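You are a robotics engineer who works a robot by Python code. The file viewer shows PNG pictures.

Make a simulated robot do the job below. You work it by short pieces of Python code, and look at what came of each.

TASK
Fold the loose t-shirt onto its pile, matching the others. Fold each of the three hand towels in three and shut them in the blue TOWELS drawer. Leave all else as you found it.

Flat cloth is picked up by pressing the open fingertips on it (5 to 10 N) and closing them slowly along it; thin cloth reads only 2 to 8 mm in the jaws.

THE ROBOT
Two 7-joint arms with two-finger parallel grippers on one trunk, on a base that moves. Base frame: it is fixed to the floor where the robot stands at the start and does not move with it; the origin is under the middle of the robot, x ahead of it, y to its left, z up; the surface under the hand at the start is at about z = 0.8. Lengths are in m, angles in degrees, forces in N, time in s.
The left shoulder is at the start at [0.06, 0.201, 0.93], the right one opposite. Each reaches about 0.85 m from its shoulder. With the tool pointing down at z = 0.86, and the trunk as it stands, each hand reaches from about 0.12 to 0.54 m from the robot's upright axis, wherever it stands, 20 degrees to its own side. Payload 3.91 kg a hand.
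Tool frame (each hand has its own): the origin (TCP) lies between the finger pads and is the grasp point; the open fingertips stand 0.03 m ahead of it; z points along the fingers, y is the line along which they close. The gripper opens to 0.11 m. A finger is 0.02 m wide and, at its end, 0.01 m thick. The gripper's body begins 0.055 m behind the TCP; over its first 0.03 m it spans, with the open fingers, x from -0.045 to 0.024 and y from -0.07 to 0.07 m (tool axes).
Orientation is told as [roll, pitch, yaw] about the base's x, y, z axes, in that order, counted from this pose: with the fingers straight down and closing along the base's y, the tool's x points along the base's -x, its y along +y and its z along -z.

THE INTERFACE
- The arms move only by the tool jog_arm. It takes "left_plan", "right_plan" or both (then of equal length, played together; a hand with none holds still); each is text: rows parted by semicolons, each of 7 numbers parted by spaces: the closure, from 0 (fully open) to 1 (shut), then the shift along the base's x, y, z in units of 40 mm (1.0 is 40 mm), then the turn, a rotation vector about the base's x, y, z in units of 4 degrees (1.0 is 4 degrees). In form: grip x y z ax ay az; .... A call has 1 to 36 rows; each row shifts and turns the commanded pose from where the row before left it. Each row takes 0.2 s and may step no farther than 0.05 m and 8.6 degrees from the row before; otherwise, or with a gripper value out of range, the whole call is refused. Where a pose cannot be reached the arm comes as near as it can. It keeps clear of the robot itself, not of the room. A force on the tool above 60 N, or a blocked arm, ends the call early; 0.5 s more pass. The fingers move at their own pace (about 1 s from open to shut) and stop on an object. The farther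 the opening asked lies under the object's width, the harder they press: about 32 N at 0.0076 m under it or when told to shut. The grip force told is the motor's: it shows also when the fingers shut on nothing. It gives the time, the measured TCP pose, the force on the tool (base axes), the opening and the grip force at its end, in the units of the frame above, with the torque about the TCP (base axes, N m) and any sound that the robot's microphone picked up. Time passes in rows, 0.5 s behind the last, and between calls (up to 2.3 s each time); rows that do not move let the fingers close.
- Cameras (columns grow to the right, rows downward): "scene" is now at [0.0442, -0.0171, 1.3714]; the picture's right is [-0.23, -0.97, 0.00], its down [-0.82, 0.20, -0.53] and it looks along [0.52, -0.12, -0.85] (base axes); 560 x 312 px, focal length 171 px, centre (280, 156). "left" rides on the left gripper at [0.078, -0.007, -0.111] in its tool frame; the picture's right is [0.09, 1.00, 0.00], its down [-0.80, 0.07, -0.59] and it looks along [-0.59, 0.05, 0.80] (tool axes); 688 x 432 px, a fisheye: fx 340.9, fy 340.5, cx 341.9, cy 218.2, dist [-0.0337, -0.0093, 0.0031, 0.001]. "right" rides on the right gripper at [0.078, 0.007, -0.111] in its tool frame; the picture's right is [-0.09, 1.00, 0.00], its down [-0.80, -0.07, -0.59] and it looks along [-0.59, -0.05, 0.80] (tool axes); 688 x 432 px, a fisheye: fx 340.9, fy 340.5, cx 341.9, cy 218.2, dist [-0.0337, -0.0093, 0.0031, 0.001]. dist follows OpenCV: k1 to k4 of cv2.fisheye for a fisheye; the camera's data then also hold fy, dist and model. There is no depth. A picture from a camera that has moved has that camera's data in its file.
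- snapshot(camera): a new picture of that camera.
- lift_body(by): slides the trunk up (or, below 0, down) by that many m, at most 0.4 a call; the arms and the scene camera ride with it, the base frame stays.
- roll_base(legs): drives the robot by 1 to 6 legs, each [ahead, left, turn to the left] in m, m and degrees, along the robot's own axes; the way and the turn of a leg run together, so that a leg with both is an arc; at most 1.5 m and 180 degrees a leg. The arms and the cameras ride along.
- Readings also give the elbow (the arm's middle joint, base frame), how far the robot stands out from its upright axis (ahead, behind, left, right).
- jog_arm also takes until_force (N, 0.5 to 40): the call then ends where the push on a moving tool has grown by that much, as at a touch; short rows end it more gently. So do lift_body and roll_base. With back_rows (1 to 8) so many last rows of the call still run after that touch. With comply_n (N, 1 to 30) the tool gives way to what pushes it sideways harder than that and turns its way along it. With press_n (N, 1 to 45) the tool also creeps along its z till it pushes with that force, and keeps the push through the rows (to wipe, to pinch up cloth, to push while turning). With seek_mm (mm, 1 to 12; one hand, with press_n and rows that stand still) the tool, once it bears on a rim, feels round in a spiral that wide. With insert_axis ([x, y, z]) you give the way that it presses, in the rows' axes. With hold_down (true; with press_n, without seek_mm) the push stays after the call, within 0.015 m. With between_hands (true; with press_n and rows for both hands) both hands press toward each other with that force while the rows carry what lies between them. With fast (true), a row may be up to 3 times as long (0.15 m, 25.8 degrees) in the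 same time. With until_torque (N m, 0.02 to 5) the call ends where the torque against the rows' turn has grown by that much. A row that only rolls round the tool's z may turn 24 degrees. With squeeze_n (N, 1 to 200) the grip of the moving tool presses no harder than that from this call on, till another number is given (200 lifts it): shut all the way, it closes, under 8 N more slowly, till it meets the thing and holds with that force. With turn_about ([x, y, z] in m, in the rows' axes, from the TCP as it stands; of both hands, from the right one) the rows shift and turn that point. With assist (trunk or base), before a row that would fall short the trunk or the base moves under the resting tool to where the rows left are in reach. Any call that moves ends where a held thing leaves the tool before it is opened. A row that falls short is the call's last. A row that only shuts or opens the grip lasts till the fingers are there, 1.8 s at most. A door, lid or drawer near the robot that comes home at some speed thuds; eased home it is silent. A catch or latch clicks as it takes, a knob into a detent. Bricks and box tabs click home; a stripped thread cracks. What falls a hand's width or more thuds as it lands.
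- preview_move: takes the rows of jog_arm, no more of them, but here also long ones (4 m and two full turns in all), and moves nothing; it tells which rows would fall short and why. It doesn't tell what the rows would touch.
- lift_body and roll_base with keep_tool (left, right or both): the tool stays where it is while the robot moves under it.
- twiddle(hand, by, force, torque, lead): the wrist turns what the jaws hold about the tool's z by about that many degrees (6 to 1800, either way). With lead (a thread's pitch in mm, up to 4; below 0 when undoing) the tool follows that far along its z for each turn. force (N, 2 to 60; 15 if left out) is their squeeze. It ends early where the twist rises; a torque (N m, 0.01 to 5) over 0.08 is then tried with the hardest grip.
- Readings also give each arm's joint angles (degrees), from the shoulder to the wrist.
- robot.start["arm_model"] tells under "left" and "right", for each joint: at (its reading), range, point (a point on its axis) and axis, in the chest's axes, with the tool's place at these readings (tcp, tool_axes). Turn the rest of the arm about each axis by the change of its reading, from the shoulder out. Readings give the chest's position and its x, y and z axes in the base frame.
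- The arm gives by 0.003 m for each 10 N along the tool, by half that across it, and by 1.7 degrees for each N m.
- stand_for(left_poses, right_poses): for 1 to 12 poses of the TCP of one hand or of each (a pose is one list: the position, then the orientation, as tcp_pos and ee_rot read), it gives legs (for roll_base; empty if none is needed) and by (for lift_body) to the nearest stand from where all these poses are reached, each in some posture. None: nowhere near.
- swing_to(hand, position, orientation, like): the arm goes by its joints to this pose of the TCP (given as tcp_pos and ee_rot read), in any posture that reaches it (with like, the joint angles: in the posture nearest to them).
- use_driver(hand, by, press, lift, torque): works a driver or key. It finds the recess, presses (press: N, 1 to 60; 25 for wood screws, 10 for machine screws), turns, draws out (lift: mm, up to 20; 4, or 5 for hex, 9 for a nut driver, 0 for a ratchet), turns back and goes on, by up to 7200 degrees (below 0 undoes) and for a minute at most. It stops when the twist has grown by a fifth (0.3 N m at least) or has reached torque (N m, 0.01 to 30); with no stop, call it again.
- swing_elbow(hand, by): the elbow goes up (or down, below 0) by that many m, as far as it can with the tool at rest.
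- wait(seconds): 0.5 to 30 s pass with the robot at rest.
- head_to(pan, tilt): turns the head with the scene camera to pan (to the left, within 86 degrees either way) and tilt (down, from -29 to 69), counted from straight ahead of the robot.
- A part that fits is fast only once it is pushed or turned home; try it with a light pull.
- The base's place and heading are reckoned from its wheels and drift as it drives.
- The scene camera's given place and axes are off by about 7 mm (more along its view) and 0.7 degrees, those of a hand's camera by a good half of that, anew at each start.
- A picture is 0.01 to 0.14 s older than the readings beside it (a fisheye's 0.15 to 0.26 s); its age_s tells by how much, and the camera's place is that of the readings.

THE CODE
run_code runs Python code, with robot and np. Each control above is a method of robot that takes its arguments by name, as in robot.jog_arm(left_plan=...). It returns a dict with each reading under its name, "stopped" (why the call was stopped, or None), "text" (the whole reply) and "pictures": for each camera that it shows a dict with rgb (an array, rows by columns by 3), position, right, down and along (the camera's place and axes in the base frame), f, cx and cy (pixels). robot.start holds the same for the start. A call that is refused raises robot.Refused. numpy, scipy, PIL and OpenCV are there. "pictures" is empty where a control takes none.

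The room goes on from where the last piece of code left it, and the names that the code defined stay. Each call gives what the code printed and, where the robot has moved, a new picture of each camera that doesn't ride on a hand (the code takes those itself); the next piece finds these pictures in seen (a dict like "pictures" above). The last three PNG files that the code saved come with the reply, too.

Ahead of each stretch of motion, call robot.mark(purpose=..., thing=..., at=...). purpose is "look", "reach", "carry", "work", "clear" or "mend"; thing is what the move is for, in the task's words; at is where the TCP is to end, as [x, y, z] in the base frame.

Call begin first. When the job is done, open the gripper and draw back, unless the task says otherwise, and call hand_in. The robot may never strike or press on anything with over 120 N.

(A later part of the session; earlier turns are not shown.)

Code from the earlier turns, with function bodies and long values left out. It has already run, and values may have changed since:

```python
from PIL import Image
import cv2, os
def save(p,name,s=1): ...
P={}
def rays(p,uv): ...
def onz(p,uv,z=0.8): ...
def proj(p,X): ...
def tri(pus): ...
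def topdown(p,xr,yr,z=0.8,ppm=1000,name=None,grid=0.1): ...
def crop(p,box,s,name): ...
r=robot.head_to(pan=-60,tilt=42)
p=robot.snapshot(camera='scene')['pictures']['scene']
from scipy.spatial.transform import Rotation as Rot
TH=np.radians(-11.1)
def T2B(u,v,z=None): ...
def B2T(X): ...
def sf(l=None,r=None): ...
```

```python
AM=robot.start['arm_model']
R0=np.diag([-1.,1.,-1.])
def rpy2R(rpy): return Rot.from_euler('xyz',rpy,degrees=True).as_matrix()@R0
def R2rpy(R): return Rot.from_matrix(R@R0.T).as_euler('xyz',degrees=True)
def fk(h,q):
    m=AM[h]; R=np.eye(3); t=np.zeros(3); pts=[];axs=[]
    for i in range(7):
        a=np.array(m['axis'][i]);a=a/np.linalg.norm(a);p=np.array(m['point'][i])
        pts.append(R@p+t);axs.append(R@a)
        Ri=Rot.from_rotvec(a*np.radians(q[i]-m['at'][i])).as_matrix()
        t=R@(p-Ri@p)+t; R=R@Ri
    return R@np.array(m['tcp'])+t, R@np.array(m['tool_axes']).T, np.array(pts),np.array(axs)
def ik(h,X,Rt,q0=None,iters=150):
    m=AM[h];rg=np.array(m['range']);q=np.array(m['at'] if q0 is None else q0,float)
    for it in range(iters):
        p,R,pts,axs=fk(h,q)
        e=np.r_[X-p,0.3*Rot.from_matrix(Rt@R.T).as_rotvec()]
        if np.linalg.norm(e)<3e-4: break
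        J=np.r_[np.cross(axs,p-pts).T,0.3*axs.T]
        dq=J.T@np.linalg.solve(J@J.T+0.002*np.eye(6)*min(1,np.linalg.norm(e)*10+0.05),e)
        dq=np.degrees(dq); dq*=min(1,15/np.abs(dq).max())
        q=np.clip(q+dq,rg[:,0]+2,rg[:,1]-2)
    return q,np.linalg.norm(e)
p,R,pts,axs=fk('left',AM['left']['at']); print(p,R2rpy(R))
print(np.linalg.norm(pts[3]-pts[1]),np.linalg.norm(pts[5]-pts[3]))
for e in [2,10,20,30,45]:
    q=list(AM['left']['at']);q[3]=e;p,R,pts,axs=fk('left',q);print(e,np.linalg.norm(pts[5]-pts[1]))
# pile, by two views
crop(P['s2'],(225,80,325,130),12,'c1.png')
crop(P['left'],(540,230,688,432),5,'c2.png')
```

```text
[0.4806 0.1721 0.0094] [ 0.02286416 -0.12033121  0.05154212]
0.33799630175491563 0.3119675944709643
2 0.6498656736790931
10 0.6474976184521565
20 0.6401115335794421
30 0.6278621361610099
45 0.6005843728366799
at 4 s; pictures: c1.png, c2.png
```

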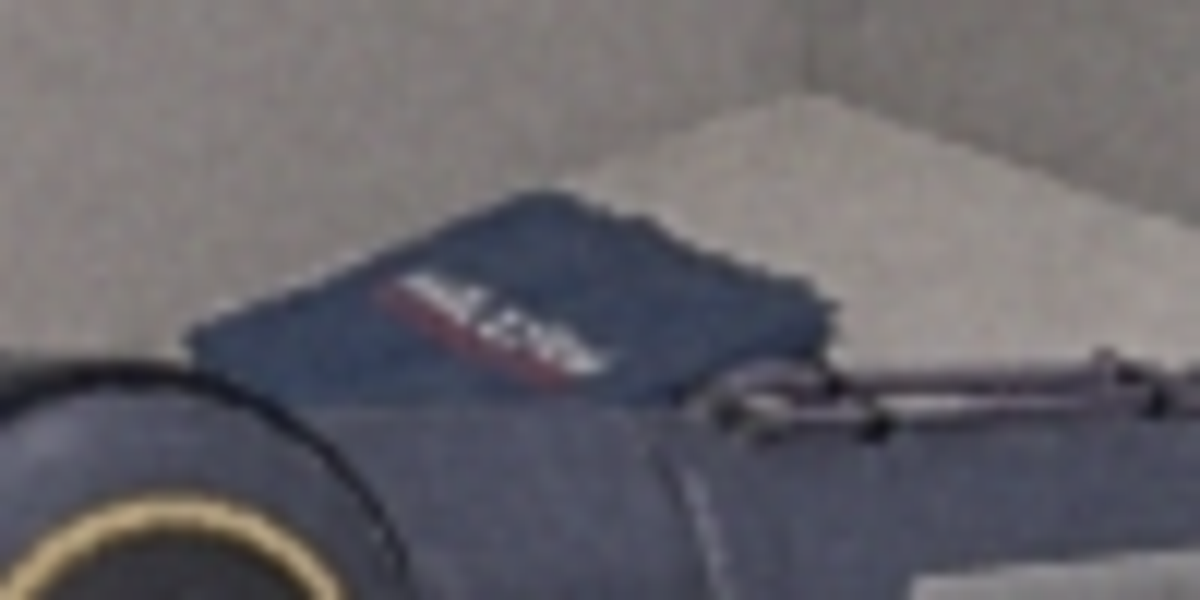

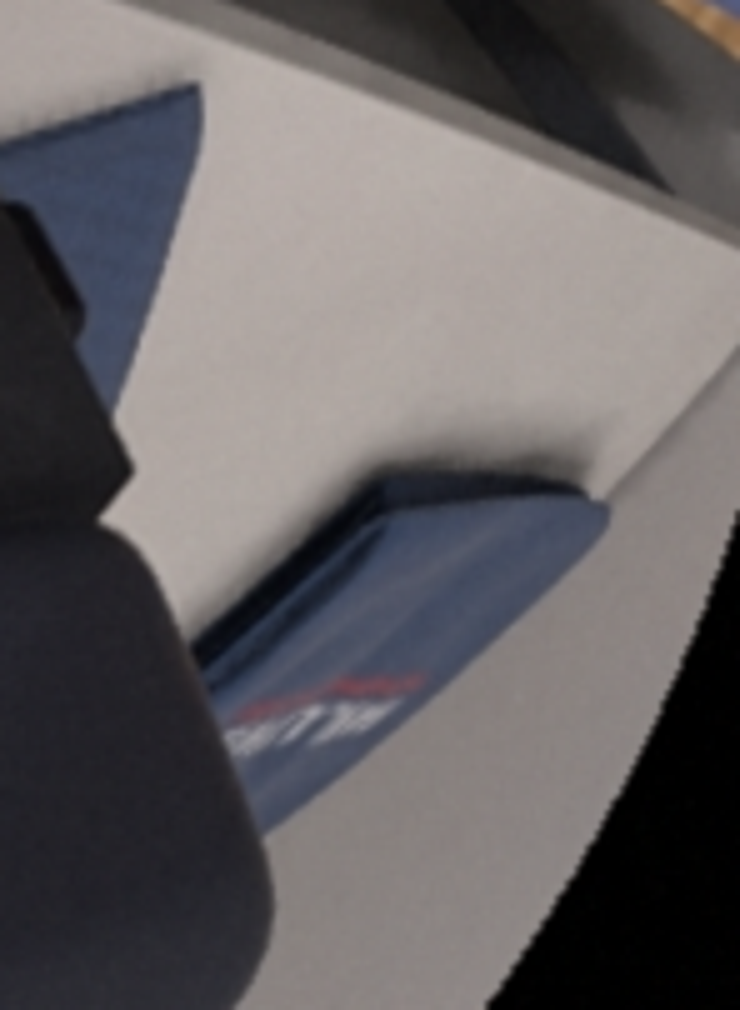

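```python
np.set_printoptions(precision=4,suppress=True,linewidth=150)
def px(u,v,s): return [(u+0.5)/s-0.5,(v+0.5)/s-0.5]
print('sleeve tip',tri([(P['left'],px(1160,493,2)),(P['scene'],px(413,433,3)),(P['s2'],px(829,457,3))]))
print('hem corner',tri([(P['left'],px(222,465,2)),(P['scene'],px(788,357,3)),(P['s2'],px(1160,594,3)),(P['s3'],px(408,679,3))]))
print('table corner',tri([(P['right'],px(388,165,2)),(P['scene'],px(982,429,3)),(P['s2'],px(1402,872,3))]))
print('handle L',tri([(P['left'],px(418,132,2)),(P['right'],px(1180,190,2))]))
print('handle R',tri([(P['left'],px(200,108,2)),(P['right'],px(940,100,2))]))
print('handle L base',tri([(P['left'],px(417,195,2)),(P['right'],px(1168,247,2))]))
print('handle R base',tri([(P['left'],px(193,162,2)),(P['right'],px(914,174,2))]))
print('bench corner',tri([(P['left'],px(1253,398,2)),(P['scene'],px(370,489,3))]))
print('leg foot',tri([(P['left'],px(920,112,2)),(P['scene'],px(588,653,3)),(P['right'],px(1148,102,2))]))
E=np.r_[onz(P['left'],[px(*a,2) for a in [(300,242),(650,308),(1000,408),(1300,527)]]),onz(P['right'],[px(*a,2) for a in [(400,165),(700,180),(1000,237),(1300,335)]])]
print(B2T(E))
print(B2T(onz(P['left'],[px(920,112,2)],0)),B2T(onz(P['scene'],[px(588,653,3)],0)),B2T(onz(P['scene'],[px(905,590,3),px(935,590,3),px(410,603,3)],0)))
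def topT(p,ur,vr,z=0.8,ppm=1000,name=None,grid=0.1,pts=None):
    W=int((vr[1]-vr[0])*ppm);H=int((ur[1]-ur[0])*ppm)
    vs=vr[1]-(np.arange(W)+.5)/ppm; us=ur[1]-(np.arange(H)+.5)/ppm
    V,U=np.meshgrid(vs,us)
    XY=T2B(U.ravel(),V.ravel()).T
    uv=proj(p,np.c_[XY,np.full(len(XY),z)]).astype(np.float32)
    im=cv2.remap(p['rgb'],uv[:,0].reshape(H,W),uv[:,1].reshape(H,W),cv2.INTER_CUBIC)
    if grid:
        ov=im.copy()
        for x in np.arange(np.ceil(ur[0]/grid-1e-6)*grid,ur[1],grid):
            r=int(round((ur[1]-x)*ppm)); cv2.line(ov,(0,r),(W,r),(255,255,0),1)
            for I in (im,ov): cv2.putText(I,'%.2f'%x,(2,r-2),0,0.45,(255,0,0),1)
        for y in np.arange(np.ceil(vr[0]/grid-1e-6)*grid,vr[1],grid):
            c=int(round((vr[1]-y)*ppm)); cv2.line(ov,(c,0),(c,H),(255,255,0),1)
            for I in (im,ov): cv2.putText(I,'%.2f'%y,(c+2,12),0,0.45,(255,0,0),1)
        im=cv2.addWeighted(im,0.7,ov,0.3,0)
    if pts is not None:
        for q in pts: cv2.circle(im,(int((vr[1]-q[1])*ppm),int((ur[1]-q[0])*ppm)),5,(255,0,255),1)
    if name: Image.fromarray(im).save(name)
    return im
topT(P['left'],(0.2,1.1),(-0.4,1.2),ppm=900,name='td.png');
```

```text
sleeve tip (array([0.5978, 0.4654, 0.7996]), [np.float64(0.0066050413617231366), np.float64(0.00791646308015012), np.float64(0.0017372773261626479)])
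hem corner (array([ 0.6136, -0.0689,  0.8047]), [np.float64(0.010589606431642846), np.float64(0.0066958373054077985), np.float64(0.005606936099102418), np.float64(0.009349226212332603)])
table corner (array([ 0.4297, -0.3194,  0.7848]), [np.float64(0.002629233651227642), np.float64(0.007673170905260771), np.float64(0.00575643755334839)])
handle L (array([0.4712, 0.0306, 0.7042]), [np.float64(0.0018613863884848186), np.float64(0.0018613863884849359)])
handle R (array([ 0.4393, -0.1172,  0.7074]), [np.float64(0.003188220486089939), np.float64(0.0031882204860899325)])
handle L base (array([0.506 , 0.0289, 0.7044]), [np.float64(0.0030877644231425802), np.float64(0.0030877644231427706)])
handle R base (array([ 0.4738, -0.1284,  0.7065]), [np.float64(0.002737757285461501), np.float64(0.00273775728546156)])
bench corner (array([0.5262, 0.5176, 0.7879]), [np.float64(0.010902367904376757), np.float64(0.010902367904377009)])
leg foot (array([ 0.5012,  0.5548, -0.0151]), [np.float64(0.012746485196329373), np.float64(0.007604457946709482), np.float64(0.006810595782410245)])
[[ 0.4891  0.1039  0.8   ]
 [ 0.4849  0.2598  0.8   ]
 [ 0.4847  0.4308  0.8   ]
 [ 0.4916  0.7935  0.8   ]
 [ 0.4804 -0.2227  0.8   ]
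 [ 0.4808 -0.1328  0.8   ]
 [ 0.4827 -0.0366  0.8   ]
 [ 0.4842  0.1448  0.8   ]]
[[0.3972 0.6339 0.    ]] [[0.3738 0.6312 0.    ]] [[ 0.5085 -0.203   0.    ]
 [ 0.5053 -0.2855  0.    ]
 [ 0.5245  1.143   0.    ]]
at 4 s; pictures: td.png
```

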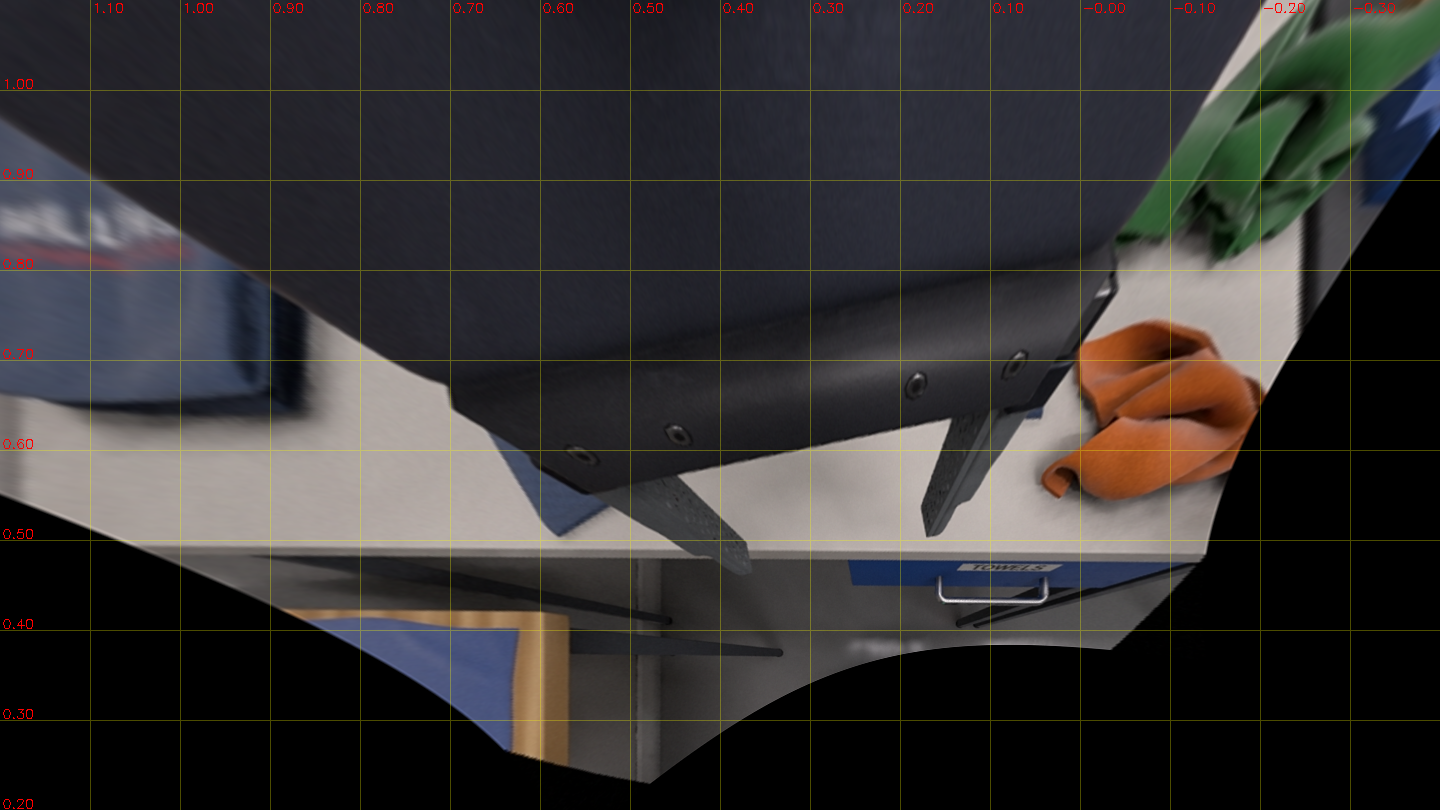

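```python
TH=np.radians(-11.25)
def st(r,keys=('tcp_pos','ee_rot','wrist_force','width')):
    print('t',r['clock'],'stopped',r['stopped'],'base',r['robot x, y, heading'],'T',B2T(r['robot x, y, heading'][:2]),'chest z',r['chest position'][2])
    for h in ('left','right'):
        rp=np.array(r[h+'_ee_rot'])-[0,0,np.degrees(TH)]
        print(' ',h,'T',B2T(r[h+'_tcp_pos']),'rpyT',rp.round(1),'F',r[h+'_wrist_force'],'w',r[h+'_width'],'gf',r[h+'_grip_force'],'q',r[h+'_joint angles'])
    extra=[l for l in r['text'].split('\n') if not any(l.startswith(k) for k in ('clock','left_','right_','trunk travel','robot x','stands out','chest','head pan'))]
    if extra: print('  >>',extra)
robot.mark(purpose="reach",thing="loose t-shirt",at=list(T2B(0.56,0.42,1.137)))
r=robot.lift_body(by=0.2); st(r)
g=T2B(0.12,0.15)
# one arc leg: chord g, turn TH
half=TH/2; k=half/np.sin(half)
c,s=np.cos(-half),np.sin(-half)
leg=[k*(c*g[0]-s*g[1]),k*(s*g[0]+c*g[1]),np.degrees(TH)]
print(leg)
r=robot.roll_base(legs=[[float(x) for x in leg]]); st(r)
r=robot.head_to(pan=10,tilt=50); S=r; print(r['stands out'])
for c in ['scene','left','right']:
    P[c+'4']=robot.snapshot(camera=c)['pictures'][c]
save(P['scene4'],'scene.png',3); save(P['left4'],'left.png',2); save(P['right4'],'right.png',2)
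```

```text
t 6.7 stopped None base [0.0009, 0.0001, 0.0] T [0.0009 0.0003] chest z 1.1302
  left T [0.4419 0.263  1.1361] rpyT [ 0.   0.2 11.4] F [0.3, -0.1, 0.0] w 0.11 gf 0.1 q [-13.9, 25.4, -0.8, 86.5, -20.0, 73.9, 19.9]
  right T [ 0.5103 -0.1331  1.0778] rpyT [ 0.1  0.2 11.4] F [0.1, 0.2, -0.2] w 0.11 gf 0.1 q [-12.1, 25.1, -11.4, 94.6, -17.1, 62.5, 9.7]
[np.float64(0.13434043619004252), np.float64(0.13773680333196373), np.float64(-11.25)]
t 8.6 stopped None base [0.1492, 0.1269, -11.3] T [0.1216 0.1536] chest z 1.1302
  left T [0.606  0.3251 1.1363] rpyT [ 0.   0.2 -0.2] F [0.0, -0.1, 0.3] w 0.11 gf 0.0 q [-13.9, 25.4, -0.8, 86.4, -20.0, 74.0, 19.9]
  right T [ 0.5941 -0.0764  1.0787] rpyT [ 0.1  0.2 -0.1] F [0.1, 0.0, 0.0] w 0.11 gf 0.0 q [-12.2, 25.0, -11.4, 94.5, -17.1, 62.7, 9.8]
[0.53, 0.29, 0.34, 0.34]
at 10 s; pictures: scene, scene.png, left.png, right.png
```

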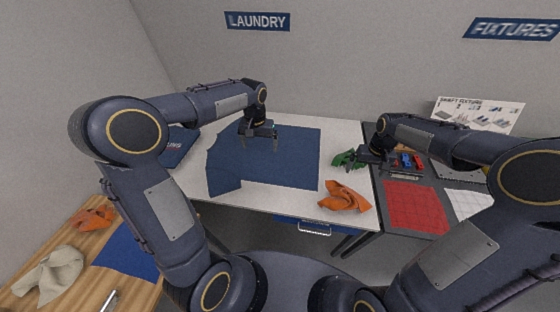

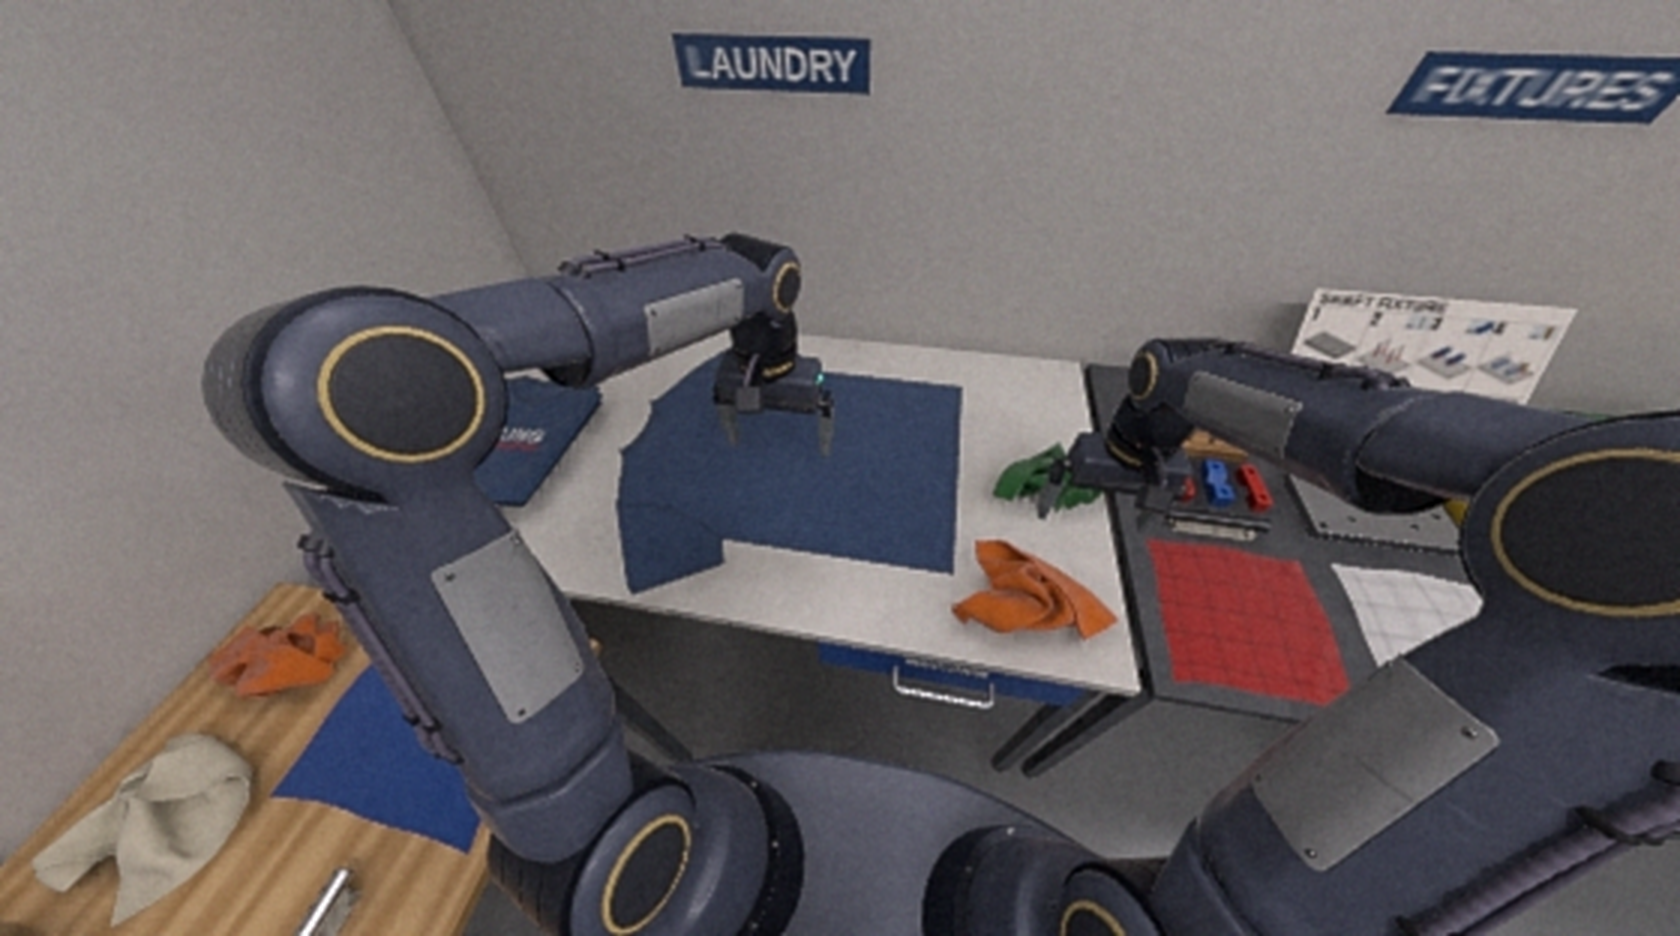

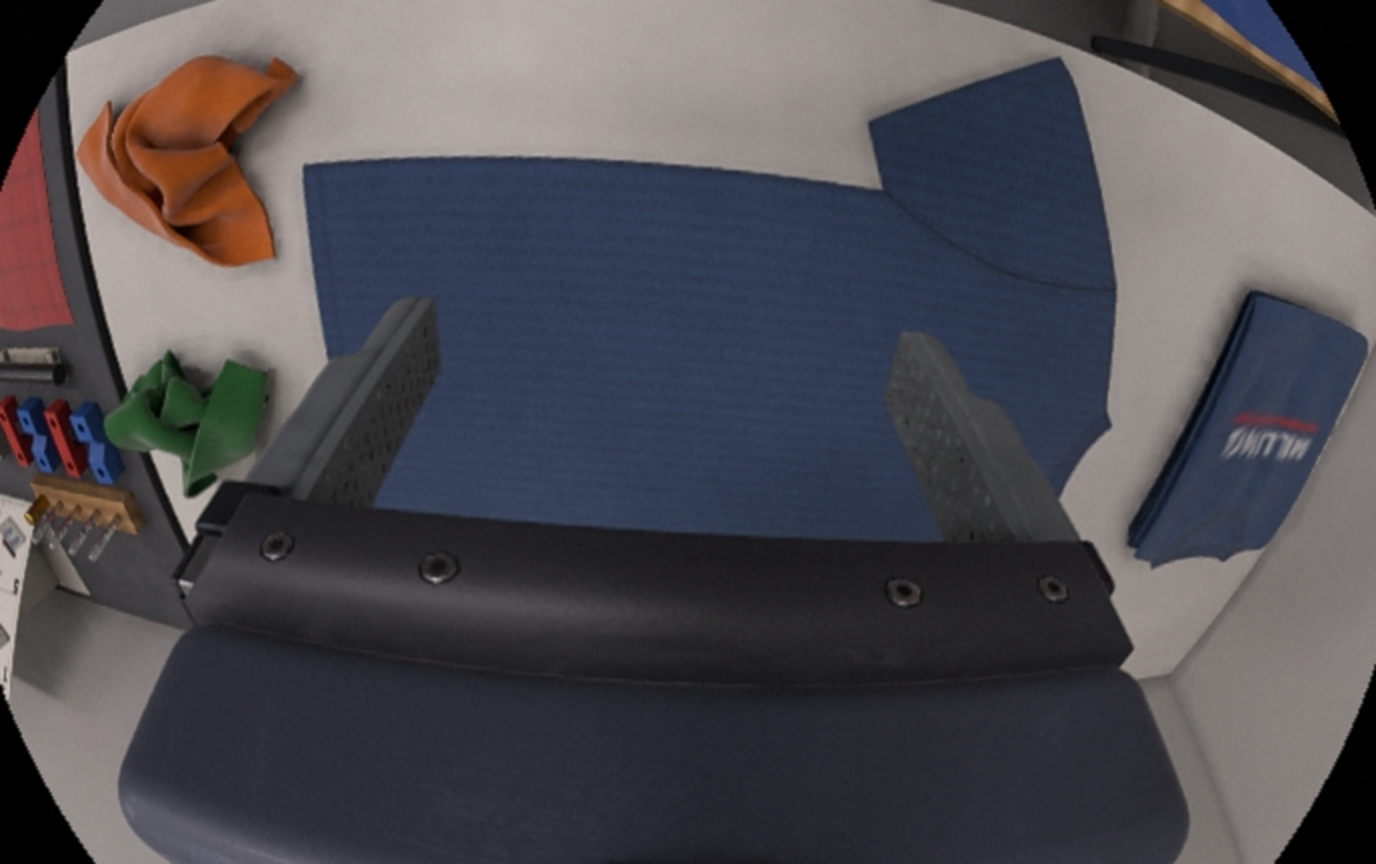

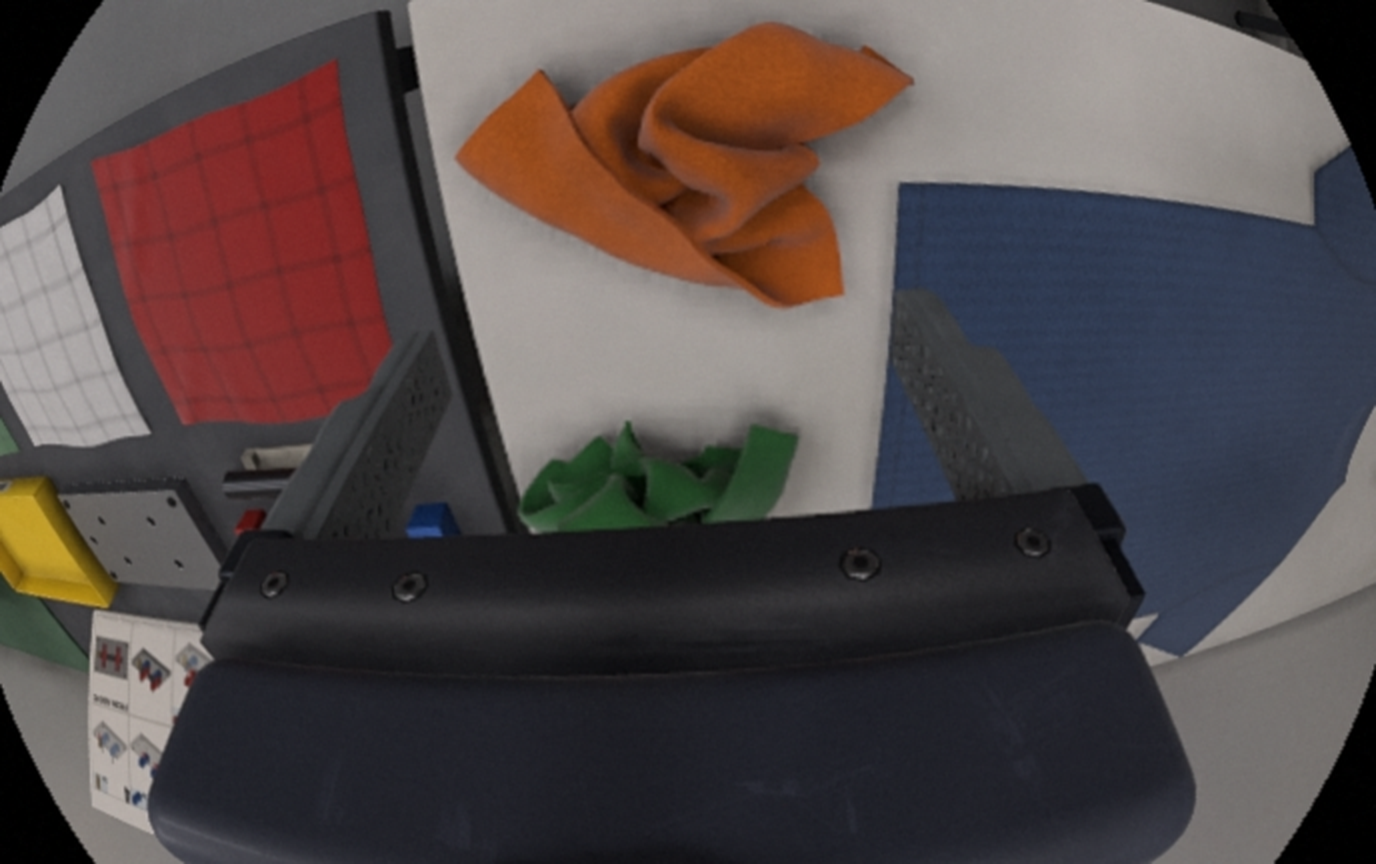

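```python
topT(P['left4'],(0.4,1.3),(-0.3,1.25),ppm=1000,name='td.png')
topT(P['scene4'],(0.4,1.35),(-0.3,1.25),ppm=1000,name='td2.png')
crop(P['left4'],(545,125,688,300),6,'c2.png')
print('L shirt',B2T(onz(P['left4'],[px(*a,2) for a in [(303,165),(884,190),(869,122),(1060,57),(1116,290),(1111,427),(1062,495)]],0.802)))
print('R shirt',B2T(onz(P['right4'],[px(*a,2) for a in [(900,183),(1314,224),(1158,614),(1181,657)]],0.802)))
print('S shirt',B2T(onz(P['scene4'],[px(*a,3) for a in [(952,573),(963,387),(724,541),(722,561),(631,592),(622,452),(650,402)]],0.802)))
for nm,a in dict(near_right_top=[(P['left4'],px(1255,293,2)),(P['left'],[540+385/5-.4,230+513/5-.4]),(P['scene4'],px(520,500,3))],
   near_left_top=[(P['left4'],px(1366,340,2)),(P['left'],[540+608/5-.4,230+510/5-.4]),(P['s2'],[225+190/12-.45,80+333/12-.45])],
   far_right_top=[(P['left4'],px(1150,560,2)),(P['scene4'],px(598,390,3)),(P['s2'],[225+815/12-.45,80+290/12-.45])],
   far_left_top=[(P['left4'],px(1267,545,2)),(P['s2'],[225+545/12-.45,80+188/12-.45])]).items():
    X,res=tri(a); print(nm,B2T(X),np.round(res,3))
```

```text
L shirt [[0.6314 0.0464 0.802 ]
 [0.6331 0.4646 0.802 ]
 [0.5866 0.4455 0.802 ]
 [0.5042 0.5792 0.802 ]
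 [0.6743 0.6884 0.802 ]
 [0.8089 0.7472 0.802 ]
 [0.8945 0.7264 0.802 ]]
R shirt [[0.6239 0.051  0.802 ]
 [0.6245 0.4593 0.802 ]
 [1.1145 0.4478 0.802 ]
 [1.2427 0.5615 0.802 ]]
S shirt [[0.6209 0.055  0.802 ]
 [1.103  0.0457 0.802 ]
 [0.6164 0.4557 0.802 ]
 [0.5772 0.4465 0.802 ]
 [0.4961 0.5764 0.802 ]
 [0.7844 0.7269 0.802 ]
 [0.9348 0.7309 0.802 ]]
near_right_top [0.6318 0.8475 0.822 ] [0.002 0.003 0.005]
near_left_top [0.6323 1.1018 0.8262] [0.003 0.003 0.004]
far_right_top [0.9156 0.8354 0.8519] [0.017 0.013 0.01 ]
far_left_top [0.9585 1.1484 0.8114] [0.006 0.006]
at 10 s; pictures: td.png, td2.png, c2.png
```

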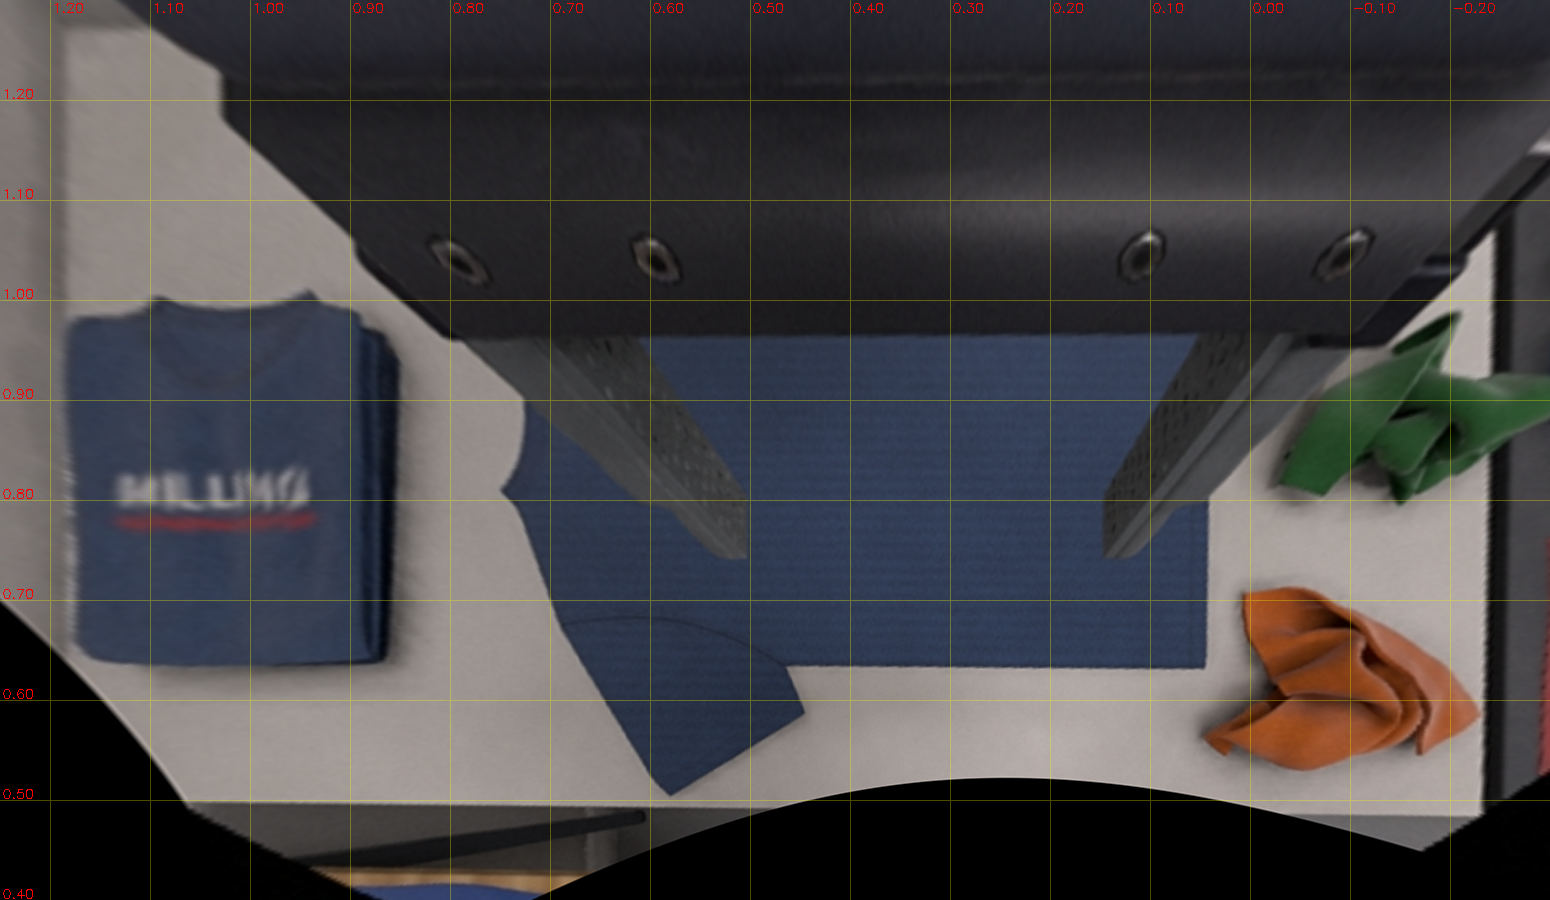

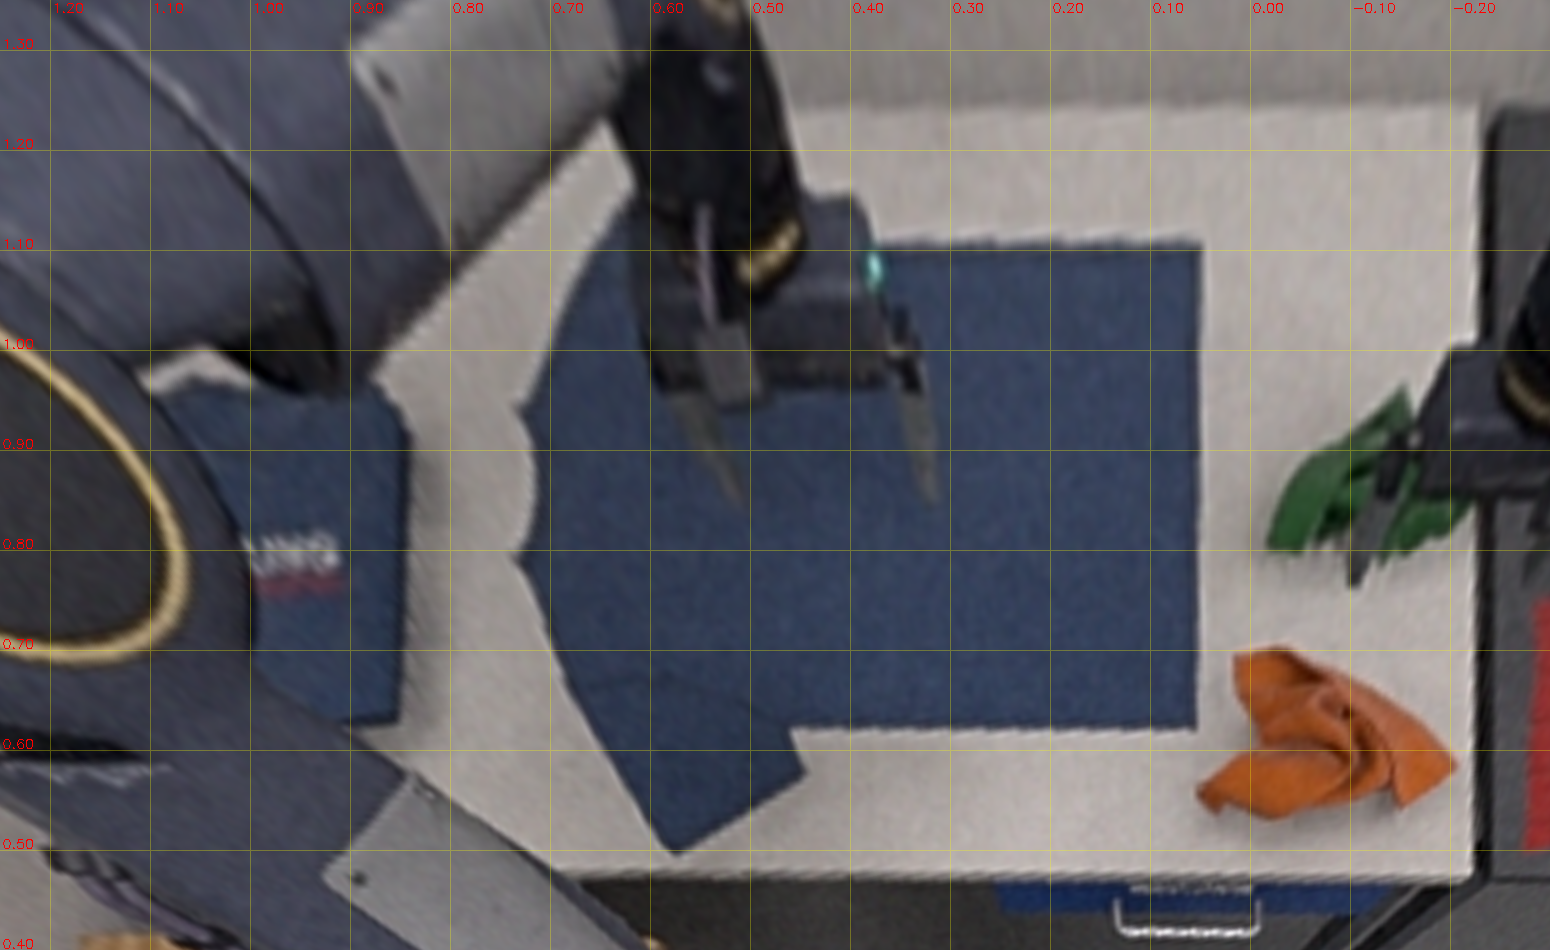

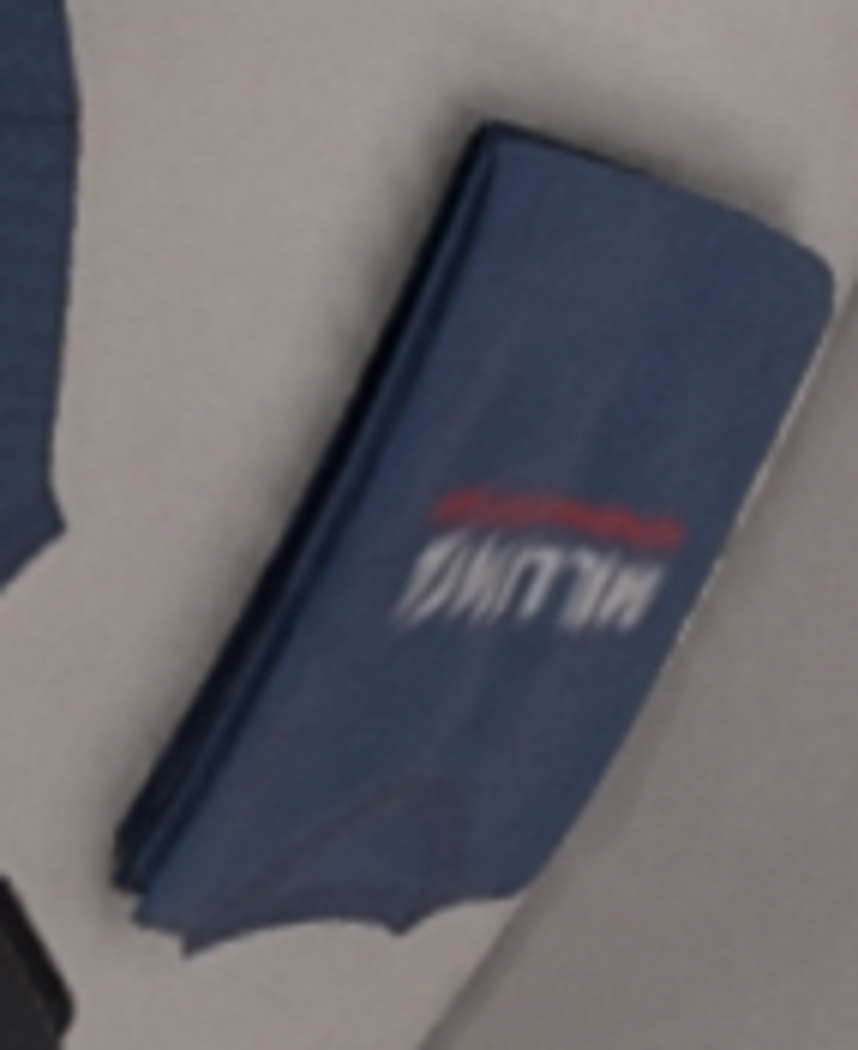

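```python
from scipy.spatial.transform import Slerp
from scipy.interpolate import PchipInterpolator, CubicSpline
def RzT(): return Rot.from_euler('z',TH).as_matrix()
def ori(yaw,tilt=0,bearing=None):
    b=np.radians(yaw if bearing is None else bearing)
    return Rot.from_rotvec(np.radians(tilt)*np.array([np.sin(b),-np.cos(b),0])).as_matrix()@Rot.from_euler('z',yaw,degrees=True).as_matrix()@R0
G={'left':0.0,'right':0.0}
def cur(h):
    return B2T(S[h+'_tcp_pos']), RzT().T@rpy2R(S[h+'_ee_rot'])
def gw(w): return float(np.clip(1-w/0.11,0,1))
def path(h,wps,start=None):
    """wps: list of (row index, pos or None, R or None, grip or None); smooth through them"""
    p0,Rr=cur(h) if start is None else start[:2]
    ts=[0];ps=[p0];Rs=[Rr];gs=[G[h] if start is None else start[2]]
    for w in wps:
        w=list(w)+[None]*(4-len(w))
        ts.append(w[0]);ps.append(ps[-1] if w[1] is None else np.array(w[1],float));Rs.append(Rs[-1] if w[2] is None else w[2]);gs.append(gs[-1] if w[3] is None else w[3])
    t=np.arange(1,ts[-1]+1)
    pp=(PchipInterpolator(ts,np.array(ps))(t) if len(ts)>2 else np.array([np.interp(t,ts,np.array(ps)[:,k]) for k in range(3)]).T)
    RR=Slerp(ts,Rot.from_matrix(np.array(Rs)))(t).as_matrix()
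    gg=np.interp(t,ts,gs)
    return list(zip(pp,RR,gg))
def rows(h,seq):
    p,R=cur(h);out=[];Z=RzT()
    for q,Rq,g in seq:
        d=Z@(q-p)/0.04; a=Z@Rot.from_matrix(Rq@R.T).as_rotvec(degrees=True)/4
        out.append('%.4f %.4f %.4f %.4f %.4f %.4f %.4f'%(min(1,max(0,g)),*d,*a)); p,R=q,Rq
    return '; '.join(out)
def mk(L,R):
    kw={}
    if L is not None and R is not None:
        n=max(len(L),len(R)); L=L+[L[-1]]*(n-len(L)); R=R+[R[-1]]*(n-len(R))
    if L is not None: kw['left_plan']=rows('left',L)
    if R is not None: kw['right_plan']=rows('right',R)
    return kw
def pv(L=None,R=None):
    o=robot.preview_move(**mk(L,R)); print('PREVIEW',o['text']); return o
def go(L=None,R=None,quiet=False,**k):
    global S
    S=robot.jog_arm(**mk(L,R),**k)
    if L is not None: G['left']=L[-1][2]
    if R is not None: G['right']=R[-1][2]
    if not quiet or S['stopped']: st(S)
    return S
def mark(pu,th,at): robot.mark(purpose=pu,thing=th,at=[float(x) for x in T2B(*at)])
def snap(*cs):
    o=[robot.snapshot(camera=c)['pictures'][c] for c in cs]
    for c,p in zip(cs,o): P[c+'_']=p
    return o
L=path('left',[(12,(0.53,0.55,1.08),ori(-90),gw(0.055))])
R=path('right',[(12,(0.64,0.04,1.0),ori(90),gw(0.055))])
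pv(L,R)
mark('reach','loose t-shirt',(0.548,0.572,0.83))
go(L,R)
a,b,c=snap('left','right','scene'); P['left5'],P['right5']=a,b
save(a,'left.png',2); save(b,'right.png',2); save(c,'scene.png',3)
```

```text
PREVIEW every row is in reach
t 13.9 stopped None base [0.1491, 0.1268, -11.3] T [0.1215 0.1535] chest z 1.1302
  left T [0.5299 0.5501 1.0802] rpyT [  0.    0.1 -90. ] F [-0.1, -0.1, -0.2] w 0.0553 gf 0.0 q [22.3, 13.6, 2.2, 98.2, -21.9, 62.7, -100.8]
  right T [0.6392 0.0402 1.0005] rpyT [ 0.2 -0.2 90. ] F [0.0, -0.1, 0.1] w 0.0547 gf 0.1 q [-7.5, 44.0, 8.7, 86.8, -29.9, 58.5, -58.2]
  >> ["left joints allow a turn about the tool's z of: [70.0, -340.0]", "right joints allow a turn about the tool's z of: [290.0, -130.0]"]
at 14 s; pictures: scene, left.png, right.png, scene.png
```

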